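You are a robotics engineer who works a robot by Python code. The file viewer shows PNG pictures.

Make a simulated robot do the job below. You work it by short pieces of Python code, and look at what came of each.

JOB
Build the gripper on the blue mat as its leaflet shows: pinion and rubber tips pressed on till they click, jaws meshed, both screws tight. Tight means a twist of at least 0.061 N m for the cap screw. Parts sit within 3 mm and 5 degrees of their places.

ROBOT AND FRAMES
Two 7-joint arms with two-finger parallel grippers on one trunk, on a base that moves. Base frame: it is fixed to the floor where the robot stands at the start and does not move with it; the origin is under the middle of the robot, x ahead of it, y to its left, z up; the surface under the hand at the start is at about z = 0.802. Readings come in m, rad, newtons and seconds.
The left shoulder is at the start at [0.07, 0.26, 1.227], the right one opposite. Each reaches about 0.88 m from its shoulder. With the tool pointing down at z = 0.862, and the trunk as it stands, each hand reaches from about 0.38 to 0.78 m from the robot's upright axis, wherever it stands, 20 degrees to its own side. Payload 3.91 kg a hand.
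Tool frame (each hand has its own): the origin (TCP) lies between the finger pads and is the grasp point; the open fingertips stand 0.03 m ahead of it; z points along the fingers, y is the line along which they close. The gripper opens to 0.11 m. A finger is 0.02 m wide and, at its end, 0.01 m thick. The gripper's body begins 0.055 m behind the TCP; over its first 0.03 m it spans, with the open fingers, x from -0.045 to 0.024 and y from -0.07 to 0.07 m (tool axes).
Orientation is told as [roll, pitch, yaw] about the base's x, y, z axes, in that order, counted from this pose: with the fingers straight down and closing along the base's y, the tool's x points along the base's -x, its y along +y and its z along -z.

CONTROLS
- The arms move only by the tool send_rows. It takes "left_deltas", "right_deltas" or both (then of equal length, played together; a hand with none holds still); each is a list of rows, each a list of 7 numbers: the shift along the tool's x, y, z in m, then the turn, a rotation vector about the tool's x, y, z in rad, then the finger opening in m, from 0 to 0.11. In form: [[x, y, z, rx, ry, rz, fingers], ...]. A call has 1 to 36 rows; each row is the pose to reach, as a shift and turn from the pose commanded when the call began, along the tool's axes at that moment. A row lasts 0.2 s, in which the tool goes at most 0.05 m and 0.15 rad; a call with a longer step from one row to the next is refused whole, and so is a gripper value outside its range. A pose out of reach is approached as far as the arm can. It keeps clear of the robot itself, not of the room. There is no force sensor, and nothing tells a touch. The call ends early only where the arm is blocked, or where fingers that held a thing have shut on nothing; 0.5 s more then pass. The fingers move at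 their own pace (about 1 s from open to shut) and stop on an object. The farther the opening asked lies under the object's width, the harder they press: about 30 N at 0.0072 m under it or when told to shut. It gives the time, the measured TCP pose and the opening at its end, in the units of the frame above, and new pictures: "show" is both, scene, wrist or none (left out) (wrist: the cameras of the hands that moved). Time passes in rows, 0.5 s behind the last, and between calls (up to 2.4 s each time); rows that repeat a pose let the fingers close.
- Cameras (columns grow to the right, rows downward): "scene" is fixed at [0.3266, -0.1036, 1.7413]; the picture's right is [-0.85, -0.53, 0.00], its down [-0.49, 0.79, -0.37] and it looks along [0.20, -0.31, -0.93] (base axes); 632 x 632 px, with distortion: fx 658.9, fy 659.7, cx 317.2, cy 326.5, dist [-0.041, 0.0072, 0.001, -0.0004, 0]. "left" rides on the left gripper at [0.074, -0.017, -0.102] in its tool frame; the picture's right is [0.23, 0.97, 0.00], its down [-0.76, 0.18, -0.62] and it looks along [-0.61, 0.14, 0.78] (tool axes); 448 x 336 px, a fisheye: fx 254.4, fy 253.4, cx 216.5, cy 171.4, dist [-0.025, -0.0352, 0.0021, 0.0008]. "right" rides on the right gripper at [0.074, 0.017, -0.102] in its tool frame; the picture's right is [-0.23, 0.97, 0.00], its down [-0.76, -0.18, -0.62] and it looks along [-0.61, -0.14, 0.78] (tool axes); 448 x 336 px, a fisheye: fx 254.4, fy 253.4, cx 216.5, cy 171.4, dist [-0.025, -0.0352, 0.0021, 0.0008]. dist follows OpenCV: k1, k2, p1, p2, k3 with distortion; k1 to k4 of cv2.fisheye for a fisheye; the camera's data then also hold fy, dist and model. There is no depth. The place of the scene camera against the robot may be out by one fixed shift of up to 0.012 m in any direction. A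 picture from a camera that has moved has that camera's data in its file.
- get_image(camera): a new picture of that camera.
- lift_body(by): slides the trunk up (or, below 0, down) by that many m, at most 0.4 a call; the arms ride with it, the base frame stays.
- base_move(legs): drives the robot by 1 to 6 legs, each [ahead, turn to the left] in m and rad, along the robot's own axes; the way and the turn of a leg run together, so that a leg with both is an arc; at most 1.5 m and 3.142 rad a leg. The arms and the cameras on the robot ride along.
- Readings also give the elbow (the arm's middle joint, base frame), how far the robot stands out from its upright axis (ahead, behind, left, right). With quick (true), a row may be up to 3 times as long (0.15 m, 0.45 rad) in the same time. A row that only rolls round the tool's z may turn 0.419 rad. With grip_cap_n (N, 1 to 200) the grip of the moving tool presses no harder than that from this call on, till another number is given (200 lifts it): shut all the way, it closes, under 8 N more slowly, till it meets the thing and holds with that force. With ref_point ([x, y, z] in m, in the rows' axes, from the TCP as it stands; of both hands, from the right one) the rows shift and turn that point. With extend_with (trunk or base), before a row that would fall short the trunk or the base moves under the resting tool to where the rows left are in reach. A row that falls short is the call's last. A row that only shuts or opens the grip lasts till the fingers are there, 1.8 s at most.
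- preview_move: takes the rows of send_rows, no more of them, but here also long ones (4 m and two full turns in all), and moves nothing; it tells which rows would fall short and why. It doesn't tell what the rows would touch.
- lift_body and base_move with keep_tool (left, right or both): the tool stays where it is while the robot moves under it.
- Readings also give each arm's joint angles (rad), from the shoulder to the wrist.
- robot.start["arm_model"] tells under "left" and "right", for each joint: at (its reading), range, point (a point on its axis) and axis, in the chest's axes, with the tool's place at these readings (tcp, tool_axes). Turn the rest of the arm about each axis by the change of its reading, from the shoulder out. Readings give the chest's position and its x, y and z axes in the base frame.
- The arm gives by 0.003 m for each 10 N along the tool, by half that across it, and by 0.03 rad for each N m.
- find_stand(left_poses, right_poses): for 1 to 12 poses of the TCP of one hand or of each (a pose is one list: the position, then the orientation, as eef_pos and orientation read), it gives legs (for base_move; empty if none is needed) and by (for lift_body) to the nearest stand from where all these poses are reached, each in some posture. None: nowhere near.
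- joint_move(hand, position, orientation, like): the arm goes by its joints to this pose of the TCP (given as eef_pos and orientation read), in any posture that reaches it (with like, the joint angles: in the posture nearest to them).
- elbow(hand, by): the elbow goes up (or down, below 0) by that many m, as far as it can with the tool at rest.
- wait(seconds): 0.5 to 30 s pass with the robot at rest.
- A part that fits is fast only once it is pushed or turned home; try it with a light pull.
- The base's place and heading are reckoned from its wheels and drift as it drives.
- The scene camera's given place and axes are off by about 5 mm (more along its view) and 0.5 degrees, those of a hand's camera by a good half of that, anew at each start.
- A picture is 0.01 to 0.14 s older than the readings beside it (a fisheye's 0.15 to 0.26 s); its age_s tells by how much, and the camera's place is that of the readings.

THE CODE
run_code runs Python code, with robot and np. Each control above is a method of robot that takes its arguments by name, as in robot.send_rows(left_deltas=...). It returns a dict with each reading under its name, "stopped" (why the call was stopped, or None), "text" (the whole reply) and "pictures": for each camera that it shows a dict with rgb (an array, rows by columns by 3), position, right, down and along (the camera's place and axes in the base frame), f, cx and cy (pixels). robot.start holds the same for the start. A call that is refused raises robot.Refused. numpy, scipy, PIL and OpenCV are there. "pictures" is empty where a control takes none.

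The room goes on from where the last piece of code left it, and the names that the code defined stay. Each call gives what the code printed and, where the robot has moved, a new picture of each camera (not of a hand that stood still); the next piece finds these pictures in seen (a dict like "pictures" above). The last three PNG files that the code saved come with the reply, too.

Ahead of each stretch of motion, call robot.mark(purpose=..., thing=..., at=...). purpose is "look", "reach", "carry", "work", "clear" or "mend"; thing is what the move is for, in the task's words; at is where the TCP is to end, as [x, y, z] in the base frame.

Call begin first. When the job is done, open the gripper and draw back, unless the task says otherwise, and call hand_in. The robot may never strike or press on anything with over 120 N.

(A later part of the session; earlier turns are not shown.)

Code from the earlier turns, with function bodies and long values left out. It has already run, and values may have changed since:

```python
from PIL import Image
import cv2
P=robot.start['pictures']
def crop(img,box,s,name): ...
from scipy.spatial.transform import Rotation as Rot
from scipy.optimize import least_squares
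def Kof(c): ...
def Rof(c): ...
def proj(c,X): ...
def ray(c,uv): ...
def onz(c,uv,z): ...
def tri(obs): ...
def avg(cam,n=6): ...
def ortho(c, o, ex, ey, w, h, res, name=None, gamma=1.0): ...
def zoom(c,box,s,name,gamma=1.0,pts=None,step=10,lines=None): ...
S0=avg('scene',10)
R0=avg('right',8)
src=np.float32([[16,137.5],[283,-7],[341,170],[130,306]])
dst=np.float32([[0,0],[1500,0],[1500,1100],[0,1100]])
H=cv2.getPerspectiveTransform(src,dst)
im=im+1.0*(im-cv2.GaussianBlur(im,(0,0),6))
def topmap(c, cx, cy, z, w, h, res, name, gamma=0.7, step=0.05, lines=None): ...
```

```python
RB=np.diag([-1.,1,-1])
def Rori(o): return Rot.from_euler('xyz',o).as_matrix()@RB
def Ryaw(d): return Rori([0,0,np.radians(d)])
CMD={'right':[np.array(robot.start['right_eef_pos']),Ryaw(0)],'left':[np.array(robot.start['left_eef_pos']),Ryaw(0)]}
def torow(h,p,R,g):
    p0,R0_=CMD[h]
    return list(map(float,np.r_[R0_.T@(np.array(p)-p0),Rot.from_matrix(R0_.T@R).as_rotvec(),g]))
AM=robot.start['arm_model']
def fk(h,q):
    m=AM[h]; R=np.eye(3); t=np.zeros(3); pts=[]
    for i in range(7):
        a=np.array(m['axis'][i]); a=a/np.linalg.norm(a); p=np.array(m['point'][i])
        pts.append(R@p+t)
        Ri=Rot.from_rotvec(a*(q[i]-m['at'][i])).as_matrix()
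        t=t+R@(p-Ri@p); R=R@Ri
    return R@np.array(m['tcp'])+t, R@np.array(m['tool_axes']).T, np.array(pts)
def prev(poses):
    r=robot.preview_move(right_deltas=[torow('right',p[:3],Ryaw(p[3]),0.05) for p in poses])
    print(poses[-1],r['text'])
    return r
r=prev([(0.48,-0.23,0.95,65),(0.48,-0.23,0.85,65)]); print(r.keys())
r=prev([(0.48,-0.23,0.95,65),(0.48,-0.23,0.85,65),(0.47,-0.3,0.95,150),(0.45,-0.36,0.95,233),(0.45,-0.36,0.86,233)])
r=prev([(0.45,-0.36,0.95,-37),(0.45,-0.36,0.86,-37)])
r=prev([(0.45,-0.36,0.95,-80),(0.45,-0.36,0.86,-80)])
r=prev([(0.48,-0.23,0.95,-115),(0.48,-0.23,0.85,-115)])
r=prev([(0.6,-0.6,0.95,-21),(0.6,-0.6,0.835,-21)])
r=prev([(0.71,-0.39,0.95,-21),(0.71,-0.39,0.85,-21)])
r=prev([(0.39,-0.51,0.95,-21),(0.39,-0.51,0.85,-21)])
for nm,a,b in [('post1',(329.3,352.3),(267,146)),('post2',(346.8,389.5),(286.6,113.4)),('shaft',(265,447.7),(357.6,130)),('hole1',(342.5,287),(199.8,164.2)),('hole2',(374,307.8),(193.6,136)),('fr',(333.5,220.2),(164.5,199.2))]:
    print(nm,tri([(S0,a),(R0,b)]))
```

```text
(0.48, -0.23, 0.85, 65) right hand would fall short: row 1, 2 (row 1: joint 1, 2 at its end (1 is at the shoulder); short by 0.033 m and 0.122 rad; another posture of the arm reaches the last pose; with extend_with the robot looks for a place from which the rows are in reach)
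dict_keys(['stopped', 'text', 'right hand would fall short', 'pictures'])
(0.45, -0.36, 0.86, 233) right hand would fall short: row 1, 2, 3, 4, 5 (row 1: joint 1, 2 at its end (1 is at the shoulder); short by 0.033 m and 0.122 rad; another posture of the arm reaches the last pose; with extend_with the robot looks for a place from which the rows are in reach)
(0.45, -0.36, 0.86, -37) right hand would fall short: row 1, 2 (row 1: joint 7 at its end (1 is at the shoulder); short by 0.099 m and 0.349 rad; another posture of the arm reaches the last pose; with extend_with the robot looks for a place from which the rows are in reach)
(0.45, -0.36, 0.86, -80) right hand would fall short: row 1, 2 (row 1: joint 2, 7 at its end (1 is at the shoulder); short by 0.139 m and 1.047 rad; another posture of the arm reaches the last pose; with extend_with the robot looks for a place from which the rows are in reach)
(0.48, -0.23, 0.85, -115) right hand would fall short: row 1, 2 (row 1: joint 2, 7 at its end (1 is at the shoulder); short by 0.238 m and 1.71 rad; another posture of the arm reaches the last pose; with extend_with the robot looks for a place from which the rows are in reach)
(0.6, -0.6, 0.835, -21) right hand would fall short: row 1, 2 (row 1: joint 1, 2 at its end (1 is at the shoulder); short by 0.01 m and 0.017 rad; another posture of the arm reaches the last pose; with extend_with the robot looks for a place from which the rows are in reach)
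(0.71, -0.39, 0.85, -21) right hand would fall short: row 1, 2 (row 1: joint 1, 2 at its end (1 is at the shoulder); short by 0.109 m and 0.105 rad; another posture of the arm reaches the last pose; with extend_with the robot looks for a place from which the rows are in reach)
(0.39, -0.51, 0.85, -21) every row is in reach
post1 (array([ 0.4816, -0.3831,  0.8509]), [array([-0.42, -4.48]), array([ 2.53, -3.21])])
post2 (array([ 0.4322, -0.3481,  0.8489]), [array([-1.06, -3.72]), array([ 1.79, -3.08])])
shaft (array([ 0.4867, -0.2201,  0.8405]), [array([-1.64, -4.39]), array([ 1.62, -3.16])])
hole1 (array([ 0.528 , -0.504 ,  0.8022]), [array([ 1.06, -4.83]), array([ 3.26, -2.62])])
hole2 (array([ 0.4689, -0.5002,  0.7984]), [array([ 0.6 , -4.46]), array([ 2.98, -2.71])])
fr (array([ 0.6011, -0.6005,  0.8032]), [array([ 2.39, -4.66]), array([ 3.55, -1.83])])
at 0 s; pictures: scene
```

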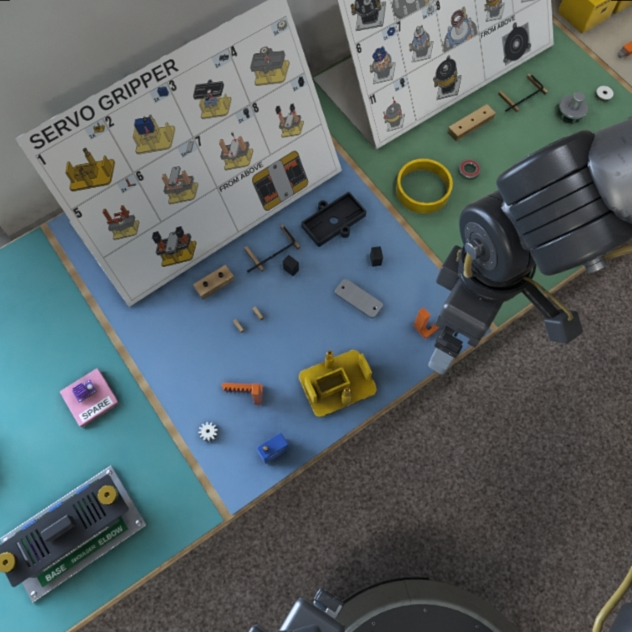

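```python
CH=np.array([0,0,1.2271])
def ik(h,p,R,q0,ch=None,w=1e-3,qp=None):
    ch=CH if ch is None else ch
    lo,hi=np.array(AM[h]['range']).T
    qp=np.array(q0) if qp is None else qp
    def f(q):
        t,Rr,_=fk(h,q)
        return np.r_[t+ch-p,0.3*Rot.from_matrix(Rr@R.T).as_rotvec(),w*(q-qp)]
    s=least_squares(f,np.clip(q0,lo+1e-3,hi-1e-3),bounds=(lo,hi),max_nfev=60)
    return s.x,np.linalg.norm(s.fun[:6])
rng=np.random.default_rng(0)
lo,hi=np.array(AM['right']['range']).T
for p in [(0.45,-0.36,0.88),(0.48,-0.23,0.85),(0.71,-0.39,0.85),(0.39,-0.52,0.86)]:
    print(p); sols=[]
    for i in range(25):
        q,e=ik('right',np.array(p),Ryaw(53),rng.uniform(lo,hi))
        if e<1e-3: sols.append(q)
    sols.sort(key=lambda q:q[1])
    for q in sols[::2]: print('  ',q.round(2),'elbow',(fk('right',q)[2][3]+CH).round(2),'margin',np.minimum(q-lo,hi-q)[:6].min().round(2))
```

```text
(0.45, -0.36, 0.88)
   [ 1.58 -0.4   1.9   1.96  1.27 -0.12  2.25] elbow [ 0.43 -0.14  1.22] margin 0.0
   [ 1.87 -0.22  2.4   2.    0.76 -0.01  2.14] elbow [ 0.43 -0.2   1.32] margin 0.16
   [ 1.95  0.72 -2.57  1.99 -0.79 -0.02  1.77] elbow [ 0.35 -0.5   1.31] margin 0.0
   [ 1.39  0.94 -1.61  1.94 -1.44 -0.17  1.64] elbow [ 0.31 -0.55  1.18] margin 0.03
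   [-1.13  2.52  0.4   2.   -0.62  0.01  1.81] elbow [ 0.37 -0.47  1.34] margin 0.02
(0.48, -0.23, 0.85)
   [ 1.83  0.34 -2.52  1.89 -0.68  0.    2.07] elbow [ 0.43 -0.37  1.3 ] margin 0.04
   [ 1.67  0.49 -2.18  1.86 -1.01 -0.07  1.97] elbow [ 0.42 -0.42  1.24] margin 0.39
   [ 1.45  0.57 -1.8   1.83 -1.31 -0.17  1.89] elbow [ 0.4  -0.44  1.18] margin 0.15
   [ 1.33  0.59 -1.59  1.8  -1.47 -0.23  1.85] elbow [ 0.39 -0.44  1.15] margin 0.0
   [ 1.33  0.59 -1.59  1.8  -1.47 -0.23  1.85] elbow [ 0.39 -0.44  1.15] margin 0.0
   [ 1.33  0.59 -1.59  1.8  -1.47 -0.23  1.85] elbow [ 0.39 -0.44  1.15] margin 0.0
(0.71, -0.39, 0.85)
   [ 1.05  0.15  0.08  0.51  0.23 -1.58 -1.33] elbow [ 0.41 -0.32  1.07] margin 0.43
   [ 1.05  0.2   0.11  0.51 -0.24 -1.57 -0.91] elbow [ 0.41 -0.34  1.07] margin 0.43
   [ 1.1   0.23  0.08  0.39 -0.47 -1.5  -0.7 ] elbow [ 0.41 -0.35  1.09] margin 0.36
(0.39, -0.52, 0.86)
   [ 1.39  0.01  1.73  1.82  1.47 -0.21  1.95] elbow [ 0.44 -0.29  1.16] margin 0.0
   [1.98 0.39 2.57 1.91 0.38 0.06 1.66] elbow [ 0.39 -0.42  1.34] margin 0.0
   [ 0.88  1.29 -1.05  1.82 -1.47 -0.21  1.11] elbow [ 0.18 -0.62  1.16] margin 0.0
   [ 0.88  1.29 -1.05  1.82 -1.47 -0.21  1.12] elbow [ 0.18 -0.62  1.16] margin 0.0
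   [ 1.02  1.31 -1.25  1.83 -1.4  -0.18  1.13] elbow [ 0.18 -0.62  1.17] margin 0.06
   [-0.99  2.37 -0.14  1.92 -0.26  0.07  1.45] elbow [ 0.31 -0.53  1.35] margin 0.16
at 0 s; pictures: none, as the robot has not moved
```

```python
from scipy.optimize import minimize
def best(h,p,R,q0,ch):
    lo,hi=np.array(AM[h]['range']).T
    def f(q):
        t,Rr,_=fk(h,q); m=np.minimum(q-lo,hi-q)[:6]
        return np.r_[t+ch-p,0.3*Rot.from_matrix(Rr@R.T).as_rotvec(),0.003*np.exp(-m/0.2)]
    s=least_squares(f,q0,max_nfev=200); q=s.x
    return q,np.linalg.norm(s.fun[:6]),np.minimum(q-lo,hi-q)[:6].min()
for dz in (0,-0.08):
  for p in [(0.45,-0.36,0.88),(0.45,-0.36,1.0),(0.48,-0.23,0.85),(0.575,-0.2,0.835),(0.71,-0.39,0.85),(0.6,-0.6,0.835),(0.39,-0.52,0.86),(0.39,-0.52,0.96),(0.4,-0.38,1.05)]:
    q,e,m=best('right',np.array(p),Ryaw(143),np.array([1.67,0.7,-2.1,1.86,-1.01,-0.07,0.3]),CH+[0,0,dz])
    print(dz,p,q.round(2),round(e,4),round(m,2),(fk('right',q)[2][3]+CH+[0,0,dz]).round(2))
```

```text
0 (0.45, -0.36, 0.88) [ 1.74  0.87 -2.16  1.97 -1.1  -0.08  0.13] 0.0 0.36 [ 0.33 -0.53  1.25]
0 (0.45, -0.36, 1.0) [ 2.11  0.86 -2.25  2.09 -1.18  0.18  0.22] 0.0 0.28 [ 0.31 -0.53  1.35]
0 (0.48, -0.23, 0.85) [ 1.64  0.51 -2.13  1.86 -1.05 -0.08  0.39] 0.0 0.42 [ 0.41 -0.42  1.24]
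0 (0.575, -0.2, 0.835) [ 1.58  0.32 -2.12  1.39 -1.04  0.11  0.17] 0.0 0.43 [ 0.44 -0.35  1.22]
0 (0.71, -0.39, 0.85) [ 1.44  0.18 -2.75  0.32 -0.7   0.99 -0.2 ] 0.0057 -0.19 [ 0.44 -0.32  1.15]
0 (0.6, -0.6, 0.835) [ 1.41  0.57 -2.47  0.34 -0.93  0.82 -0.79] 0.0004 0.09 [ 0.39 -0.45  1.15]
0 (0.39, -0.52, 0.86) [ 1.69  1.29 -2.13  1.86 -1.14 -0.09 -0.38] 0.0 0.33 [ 0.2  -0.62  1.23]
0 (0.39, -0.52, 0.96) [ 2.17  1.3  -2.34  1.97 -1.34  0.07 -0.31] 0.0 0.13 [ 0.18 -0.62  1.28]
0 (0.4, -0.38, 1.05) [ 2.34  0.96 -2.31  2.26 -1.25  0.27  0.26] 0.0 0.21 [ 0.25 -0.56  1.38]
-0.08 (0.45, -0.36, 0.88) [ 1.99  0.87 -2.22  2.07 -1.16  0.08  0.2 ] 0.0 0.31 [ 0.32 -0.53  1.24]
-0.08 (0.45, -0.36, 1.0) [ 2.34  0.82 -2.3   2.08 -1.23  0.38  0.21] 0.0 0.24 [ 0.28 -0.52  1.32]
-0.08 (0.48, -0.23, 0.85) [ 1.85  0.51 -2.16  1.97 -1.07  0.06  0.47] 0.0 0.4 [ 0.4  -0.42  1.23]
-0.08 (0.575, -0.2, 0.835) [ 1.77  0.34 -2.15  1.51 -1.07  0.22  0.25] 0.0 0.4 [ 0.43 -0.36  1.2 ]
-0.08 (0.71, -0.39, 0.85) [ 1.61  0.19 -2.68  0.41 -0.93  0.98 -0.38] 0.0028 -0.12 [ 0.44 -0.32  1.13]
-0.08 (0.6, -0.6, 0.835) [ 1.59  0.63 -2.35  0.46 -1.19  0.68 -0.96] 0.0001 0.21 [ 0.39 -0.46  1.13]
-0.08 (0.39, -0.52, 0.86) [ 2.08  1.3  -2.3   1.96 -1.3   0.03 -0.32] 0.0 0.17 [ 0.19 -0.62  1.19]
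-0.08 (0.39, -0.52, 0.96) [ 2.5   1.25 -2.49  1.99 -1.46  0.23 -0.29] 0.0002 0.01 [ 0.17 -0.61  1.24]
-0.08 (0.4, -0.38, 1.05) [ 2.58  0.9  -2.36  2.22 -1.3   0.5   0.22] 0.0 0.17 [ 0.22 -0.54  1.35]
at 0 s; pictures: none, as the robot has not moved
```

```python
for p in [(0.70,-0.385,0.85),(0.70,-0.385,0.92),(0.385,-0.51,0.86),(0.385,-0.51,0.95),(0.42,-0.37,1.0)]:
    q,e,m=best('right',np.array(p),Ryaw(35),np.array([1.67,0.7,-2.1,1.86,-1.01,-0.07,1.8]),CH+[0.04,0,0])
    print(p,q.round(2),round(e,4),round(m,2))
LOG=[]; V={}
def rd(r):
    return dict(p=np.array(r['right_eef_pos']),o=np.array(r['right_orientation']),g=r['right_finger_gap'],q=np.array(r['right_joint angles']),ch=np.array(r['chest position']),cha=np.array(r['chest axes']),t=r['t'],base=np.array(r['robot x, y, heading']))
R0['rd']=rd(robot.start); V['start']=R0
robot.mark(purpose='reach',thing='servo',at=[0.475,-0.236,0.858])
r=robot.base_move(legs=[[0.04,0.0]]); print(r['text'])
V['start2']=avg('right',4); V['start2']['rd']=rd(r)
r=robot.joint_move(hand='right',position=[0.43,-0.365,0.99],orientation=[0,0,float(np.radians(35))],like=[float(x) for x in q]); print(r['text'])
CMD['right']=[np.array([0.43,-0.365,0.99]),Ryaw(35)]
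LAST=r
def snap(name,n=5):
    c=avg('right',n); c['rd']=rd(LAST); c['cmd']=[CMD['right'][0].copy(),CMD['right'][1].copy()]; V[name]=c
    return c
c=snap('a1'); zoom(c,(0,0,448,260),3.3,'a.png',0.75,step=20)
for k,c in V.items():
    Rt=Rori(c['rd']['o']); print(k,Rt.T@(c['position']-c['rd']['p']),Rot.from_matrix(Rt.T@Rof(c)).as_rotvec())
```

```text
(0.7, -0.385, 0.85) [ 1.52  0.39 -2.17  0.71 -1.1   0.43  1.4 ] 0.0 0.36
(0.7, -0.385, 0.92) [ 1.69  0.43 -2.23  0.87 -1.15  0.46  1.46] 0.0 0.32
(0.385, -0.51, 0.86) [ 1.69  1.38 -2.13  2.02 -1.16 -0.16  1.55] 0.0 0.3
(0.385, -0.51, 0.95) [ 2.21  1.41 -2.36  2.13 -1.39  0.    1.64] 0.0001 0.07
(0.42, -0.37, 1.0) [ 2.19  0.99 -2.28  2.35 -1.22  0.11  2.22] 0.0 0.17
t: 1.6
left_eef_pos: [0.3522, -0.0374, 1.0534]
left_orientation: [-0.001, -0.002, 0.001]
left_finger_gap: 0.1099
left_joint angles: [2.094, -0.148, -1.719, 2.136, -1.096, 0.316, -2.389]
left_elbow: [0.4323, 0.1725, 1.4057]
right_eef_pos: [0.3741, -0.4321, 1.0794]
right_orientation: [-0.001, -0.002, 0.0]
right_finger_gap: 0.1103
right_joint angles: [-0.265, 2.166, 0.265, 2.391, -1.101, 0.344, 2.635]
right_elbow: [0.1946, -0.5687, 1.4306]
trunk travel left (down, up): [-0.737, 0.203]
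robot x, y, heading: [0.0387, -0.0001, -0.002]
stands out: [0.474, 0.284, 0.325, 0.652]
chest position: [0.0375, -0.0002, 1.2263]
chest axes: [[1.0, 0.0003, 0.0018], [-0.0003, 1.0, 0.0001], [-0.0018, -0.0001, 1.0]]
t: 6.7
left_eef_pos: [0.3544, -0.0359, 1.0527]
left_orientation: [-0.001, 0.0, 0.001]
left_finger_gap: 0.1099
left_joint angles: [2.096, -0.15, -1.721, 2.136, -1.093, 0.316, -2.389]
left_elbow: [0.4312, 0.1734, 1.4088]
right_eef_pos: [0.4296, -0.3651, 0.9901]
right_orientation: [-0.004, 0.003, 0.615]
right_finger_gap: 0.1103
right_joint angles: [2.126, 0.967, -2.244, 2.311, -1.222, 0.091, 2.213]
right_elbow: [0.3169, -0.5585, 1.334]
trunk travel left (down, up): [-0.737, 0.203]
robot x, y, heading: [0.0387, -0.0001, -0.002]
stands out: [0.476, 0.284, 0.325, 0.635]
chest position: [0.0391, -0.0, 1.2265]
chest axes: [[1.0, 0.0003, -0.0002], [-0.0003, 1.0, 0.0002], [0.0002, -0.0002, 1.0]]
start [ 0.0745  0.0163 -0.1038] [-0.4777 -0.6035  1.7231]
start2 [ 0.0734  0.0168 -0.1018] [-0.4787 -0.6013  1.7245]
a1 [ 0.0743  0.0159 -0.101 ] [-0.4816 -0.6019  1.7263]
at 7 s; pictures: scene, right, left, a.png
```

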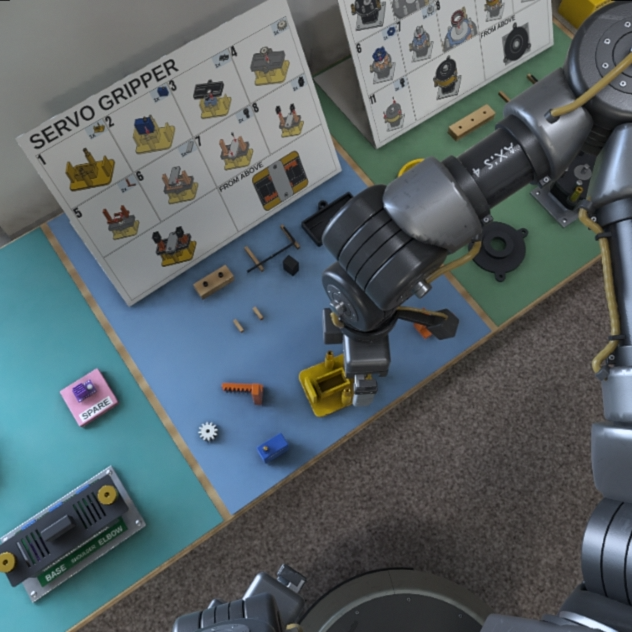

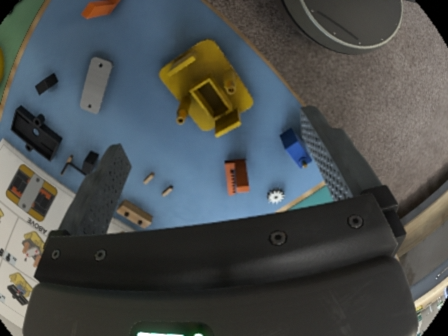

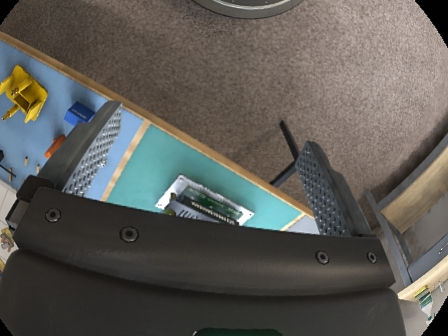

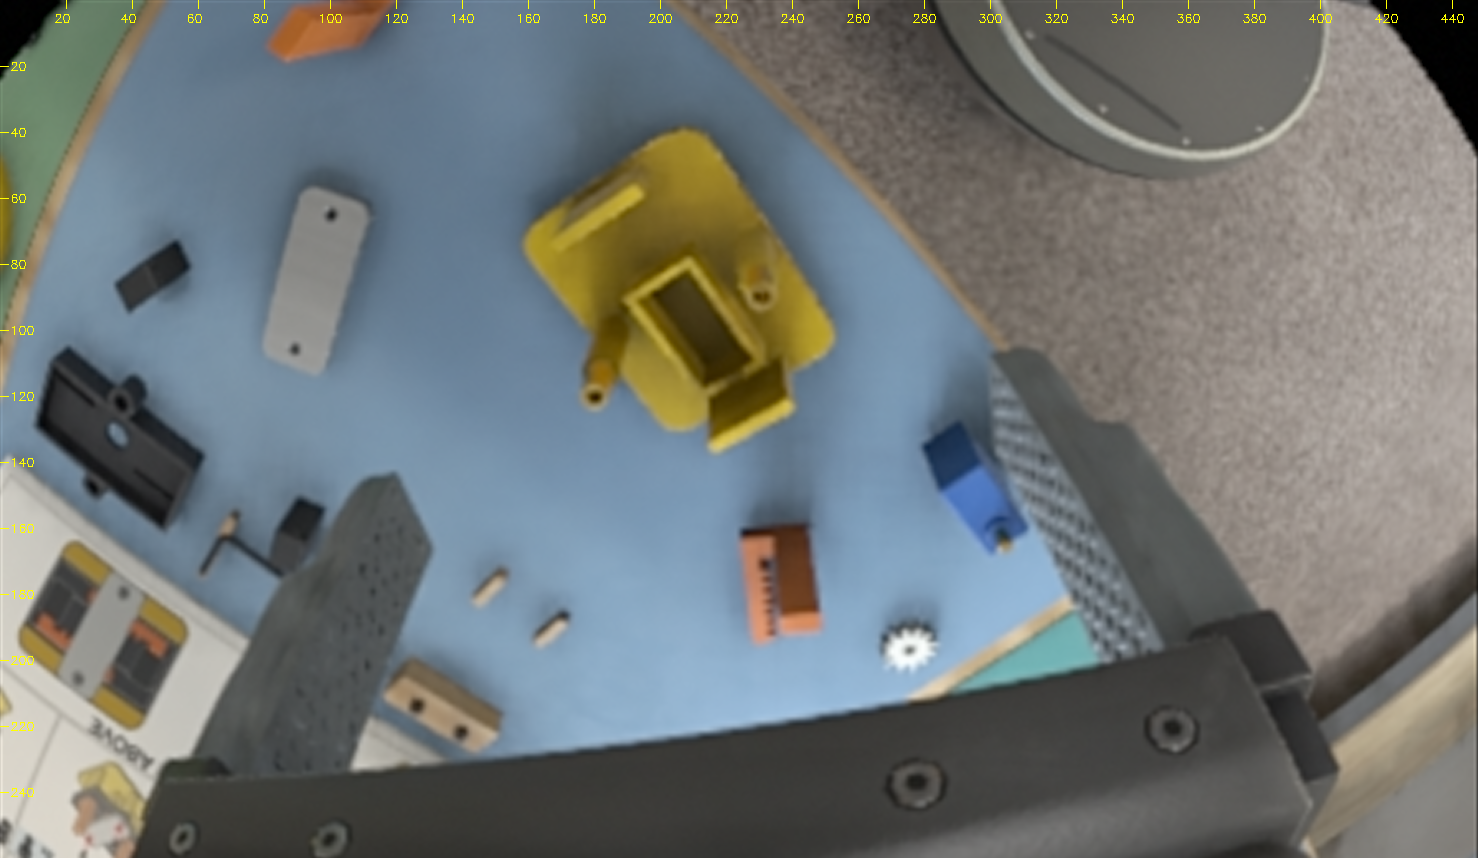

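```python
YAW={'right':35.0}; GAP={'right':0.11}; TILT={'right':np.zeros(3)}
def RR(yaw,tilt): return Rot.from_rotvec(tilt).as_matrix()@Ryaw(yaw)
def plan(wps,v=0.04,w=8.0,h='right',blend=True):
    # wps: (x,y,z,yaw,gap[,tiltx,tilty]); returns dense list of states
    s0=np.r_[CMD[h][0],YAW[h],GAP[h],TILT[h][:2]]; S=[s0]; T=[0.]
    vs=v if hasattr(v,'__len__') else [v]*len(wps)
    for wp,vv in zip(wps,vs):
        s=S[-1].copy()
        for i,a in enumerate(wp):
            if a is not None: s[i]=a
        d=s-S[-1]
        T.append(T[-1]+max(np.linalg.norm(d[:3])/vv,np.hypot(d[3],np.degrees(np.linalg.norm(d[5:])))/w,0.5)); S.append(s)
    S=np.array(S); n=int(np.ceil(T[-1]-1e-6)); tt=np.linspace(0,T[-1],n+1)
    D=np.stack([np.interp(tt,T,S[:,i]) for i in range(7)],1)
    return D[1:]
def play(D,h='right',cap=None,quiet=False):
    global LAST
    for i in range(0,len(D),36):
        part=D[i:i+36]
        rows=[torow(h,s[:3],RR(s[3],np.r_[s[5:7],0]),s[4]) for s in part]
        kw={h+'_deltas':rows}
        if cap is not None: kw['grip_cap_n']=cap
        r=robot.send_rows(**kw); LAST=r; s=part[-1]
        CMD[h]=[s[:3].copy(),RR(s[3],np.r_[s[5:7],0])]; YAW[h]=s[3]; GAP[h]=s[4]; TILT[h]=np.r_[s[5:7],0]
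        LOG.append((s.copy(),rd(r)))
        extra=[k for k in r if k not in robot.start]
        if r['stopped'] or extra:
            print('!!',r['stopped'],{k:r[k] for k in extra})
            if r['stopped']: print(r['text']); return r
    if not quiet:
        print('t',r['t'],'cmd',s[:5],'err mm',((np.array(r[h+'_eef_pos'])-s[:3])*1000).round(1),'rot err',Rot.from_matrix(Rori(r[h+'_orientation'])@CMD[h][1].T).as_rotvec().round(3),'gap',r[h+'_finger_gap'],'q',r[h+'_joint angles'],'chest',r['chest position'])
    return r
def go(wps,v=0.04,w=8.0,h='right',cap=None,quiet=False): return play(plan(wps,v,w,h),h,cap,quiet)
go([(0.462,-0.305,0.935,52,0.08)]); c=snap('a2'); zoom(c,(0,0,448,260),3.3,'a.png',0.75,step=20)
go([(0.474,-0.240,0.915,65,0.05)]); c=snap('a3'); zoom(c,(0,0,448,260),3.3,'b.png',0.75,step=20)
for k,c in V.items():
    Rt=Rori(c['rd']['o']); t,Rf,_=fk('right',c['rd']['q']); t=c['rd']['cha'].T@t+c['rd']['ch']; Rf=c['rd']['cha'].T@Rf
    print(k,'rd',Rt.T@(c['position']-c['rd']['p']),Rot.from_matrix(Rt.T@Rof(c)).as_rotvec(),'fk',Rf.T@(c['position']-t),Rot.from_matrix(Rf.T@Rof(c)).as_rotvec())
    if 'cmd' in c: print('    cmd',c['cmd'][1].T@(c['position']-c['cmd'][0]),Rot.from_matrix(c['cmd'][1].T@Rof(c)).as_rotvec())
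for i in range(3):
    g=robot.get_image(camera='right'); print(g.keys(),g['pictures']['right']['position'],g['pictures']['right']['along'])
```

```text
!! None {"right joints allow a turn about the tool's z of": [0.873, -5.061]}
t 8.0 cmd [ 0.462 -0.305  0.935 52.     0.08 ] err mm [ 0.2 -0.6  0.3] rot err [-0.    -0.002 -0.003] gap 0.0799 q [1.909, 0.759, -2.204, 2.197, -1.11, -0.026, 2.023] chest [0.0387, -0.0003, 1.2265]
!! None {"right joints allow a turn about the tool's z of": [1.047, -4.887]}
t 8.8 cmd [ 0.474 -0.24   0.915 65.     0.05 ] err mm [-0.4  0.3 -0.6] rot err [-0.    -0.001 -0.002] gap 0.05 q [1.817, 0.569, -2.15, 2.133, -1.087, -0.052, 1.93] chest [0.0388, -0.0001, 1.2265]
start rd [ 0.0745  0.0163 -0.1038] [-0.4777 -0.6035  1.7231] fk [ 0.0736  0.0151 -0.1016] [-0.476  -0.6045  1.7223]
start2 rd [ 0.0734  0.0168 -0.1018] [-0.4787 -0.6013  1.7245] fk [ 0.0732  0.0165 -0.1019] [-0.4771 -0.6024  1.724 ]
a1 rd [ 0.0743  0.0159 -0.101 ] [-0.4816 -0.6019  1.7263] fk [ 0.0739  0.0158 -0.1011] [-0.479  -0.6013  1.725 ]
    cmd [ 0.0744  0.0161 -0.1013] [-0.4771 -0.6018  1.7213]
a2 rd [ 0.0743  0.0175 -0.101 ] [-0.4789 -0.6052  1.7227] fk [ 0.0739  0.016  -0.1014] [-0.4786 -0.6043  1.7201]
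    cmd [ 0.0747  0.0174 -0.1012] [-0.4777 -0.6085  1.7243]
a3 rd [ 0.0732  0.017  -0.1022] [-0.475  -0.6036  1.7251] fk [ 0.0736  0.0169 -0.1022] [-0.4759 -0.6032  1.7251]
    cmd [ 0.0731  0.0178 -0.1016] [-0.4737 -0.6053  1.727 ]
dict_keys(['stopped', 'text', 'taken', 'pictures']) [ 0.427  -0.2987  1.0166] [ 0.3884  0.4863 -0.7828]
dict_keys(['stopped', 'text', 'taken', 'pictures']) [ 0.427  -0.2987  1.0166] [ 0.3884  0.4863 -0.7828]
dict_keys(['stopped', 'text', 'taken', 'pictures']) [ 0.427  -0.2987  1.0166] [ 0.3884  0.4863 -0.7828]
at 9 s; pictures: scene, right, a.png, b.png
```

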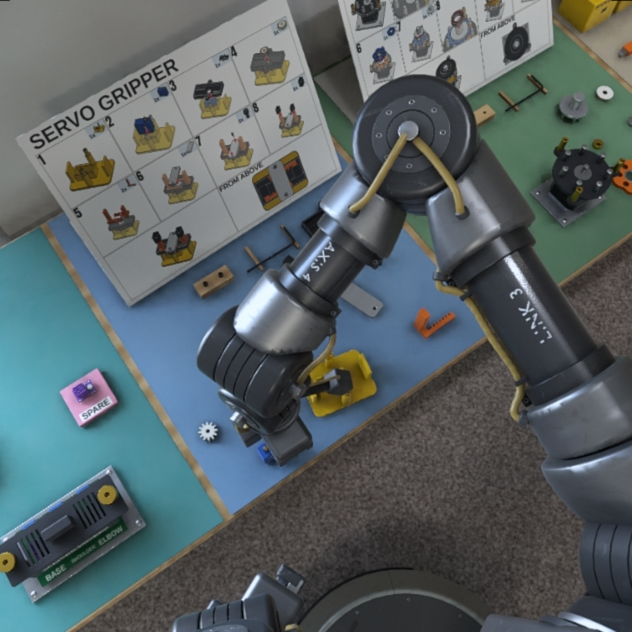

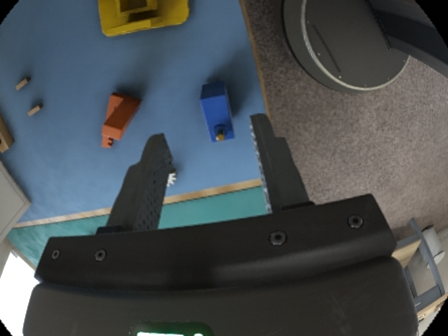

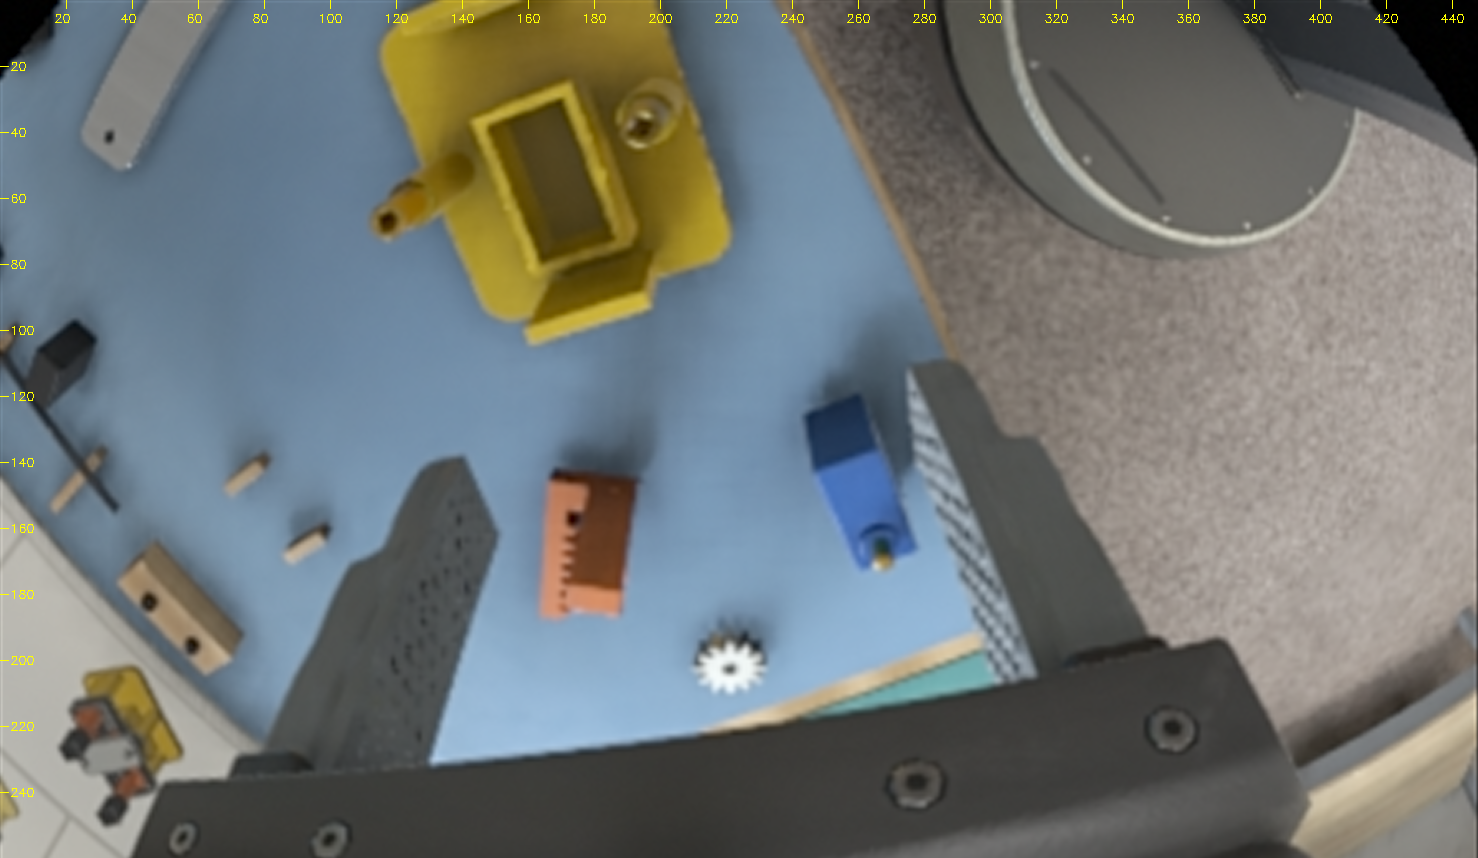

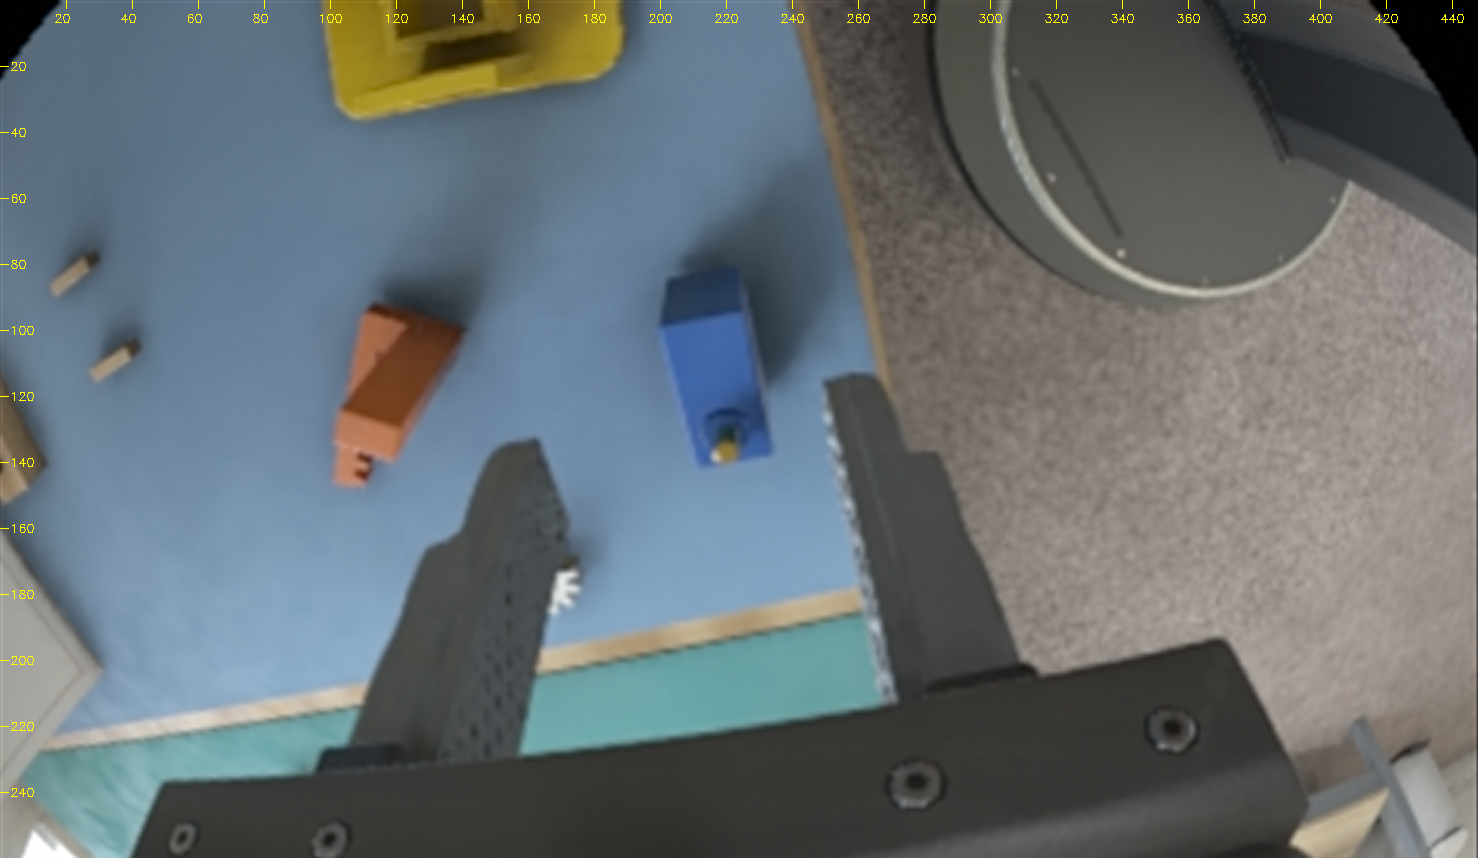

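```python
V['S0']=S0
def sheet(items,name,cols=2,gamma=0.75,size=720):
    ims=[]
    for it in items:
        k,box=it[:2]; kw=it[2] if len(it)>2 else {}
        s=size/max(box[2]-box[0],box[3]-box[1])
        im=zoom(V[k] if isinstance(k,str) else k,box,s,None,gamma,**kw)
        pad=np.zeros((size,size,3),np.uint8); pad[:im.shape[0],:im.shape[1]]=im[:size,:size]
        if isinstance(k,str): cv2.putText(pad,k,(size-70,size-10),0,0.6,(255,255,255),1)
        ims.append(pad)
    while len(ims)%cols: ims.append(np.zeros_like(ims[0]))
    Image.fromarray(np.vstack([np.hstack(ims[i:i+cols]) for i in range(0,len(ims),cols)])).save(name)
sheet([('a1',(145,30,265,150)),('a2',(105,0,225,120)),('S0',(290,335,380,425)),('start2',(215,50,305,140))],'a.png')
sheet([('a1',(255,120,345,210)),('a2',(195,100,315,220)),('a3',(180,70,270,160)),('S0',(245,420,305,480))],'b.png')
sheet([('a1',(90,130,150,190)),('a1',(285,90,345,150)),('a2',(110,125,170,185)),('a2',(260,95,320,155)),('a3',(130,120,190,180)),('a3',(235,100,295,160))],'c.png',size=480)
```

```text
at 9 s; pictures: a.png, b.png, c.png
```

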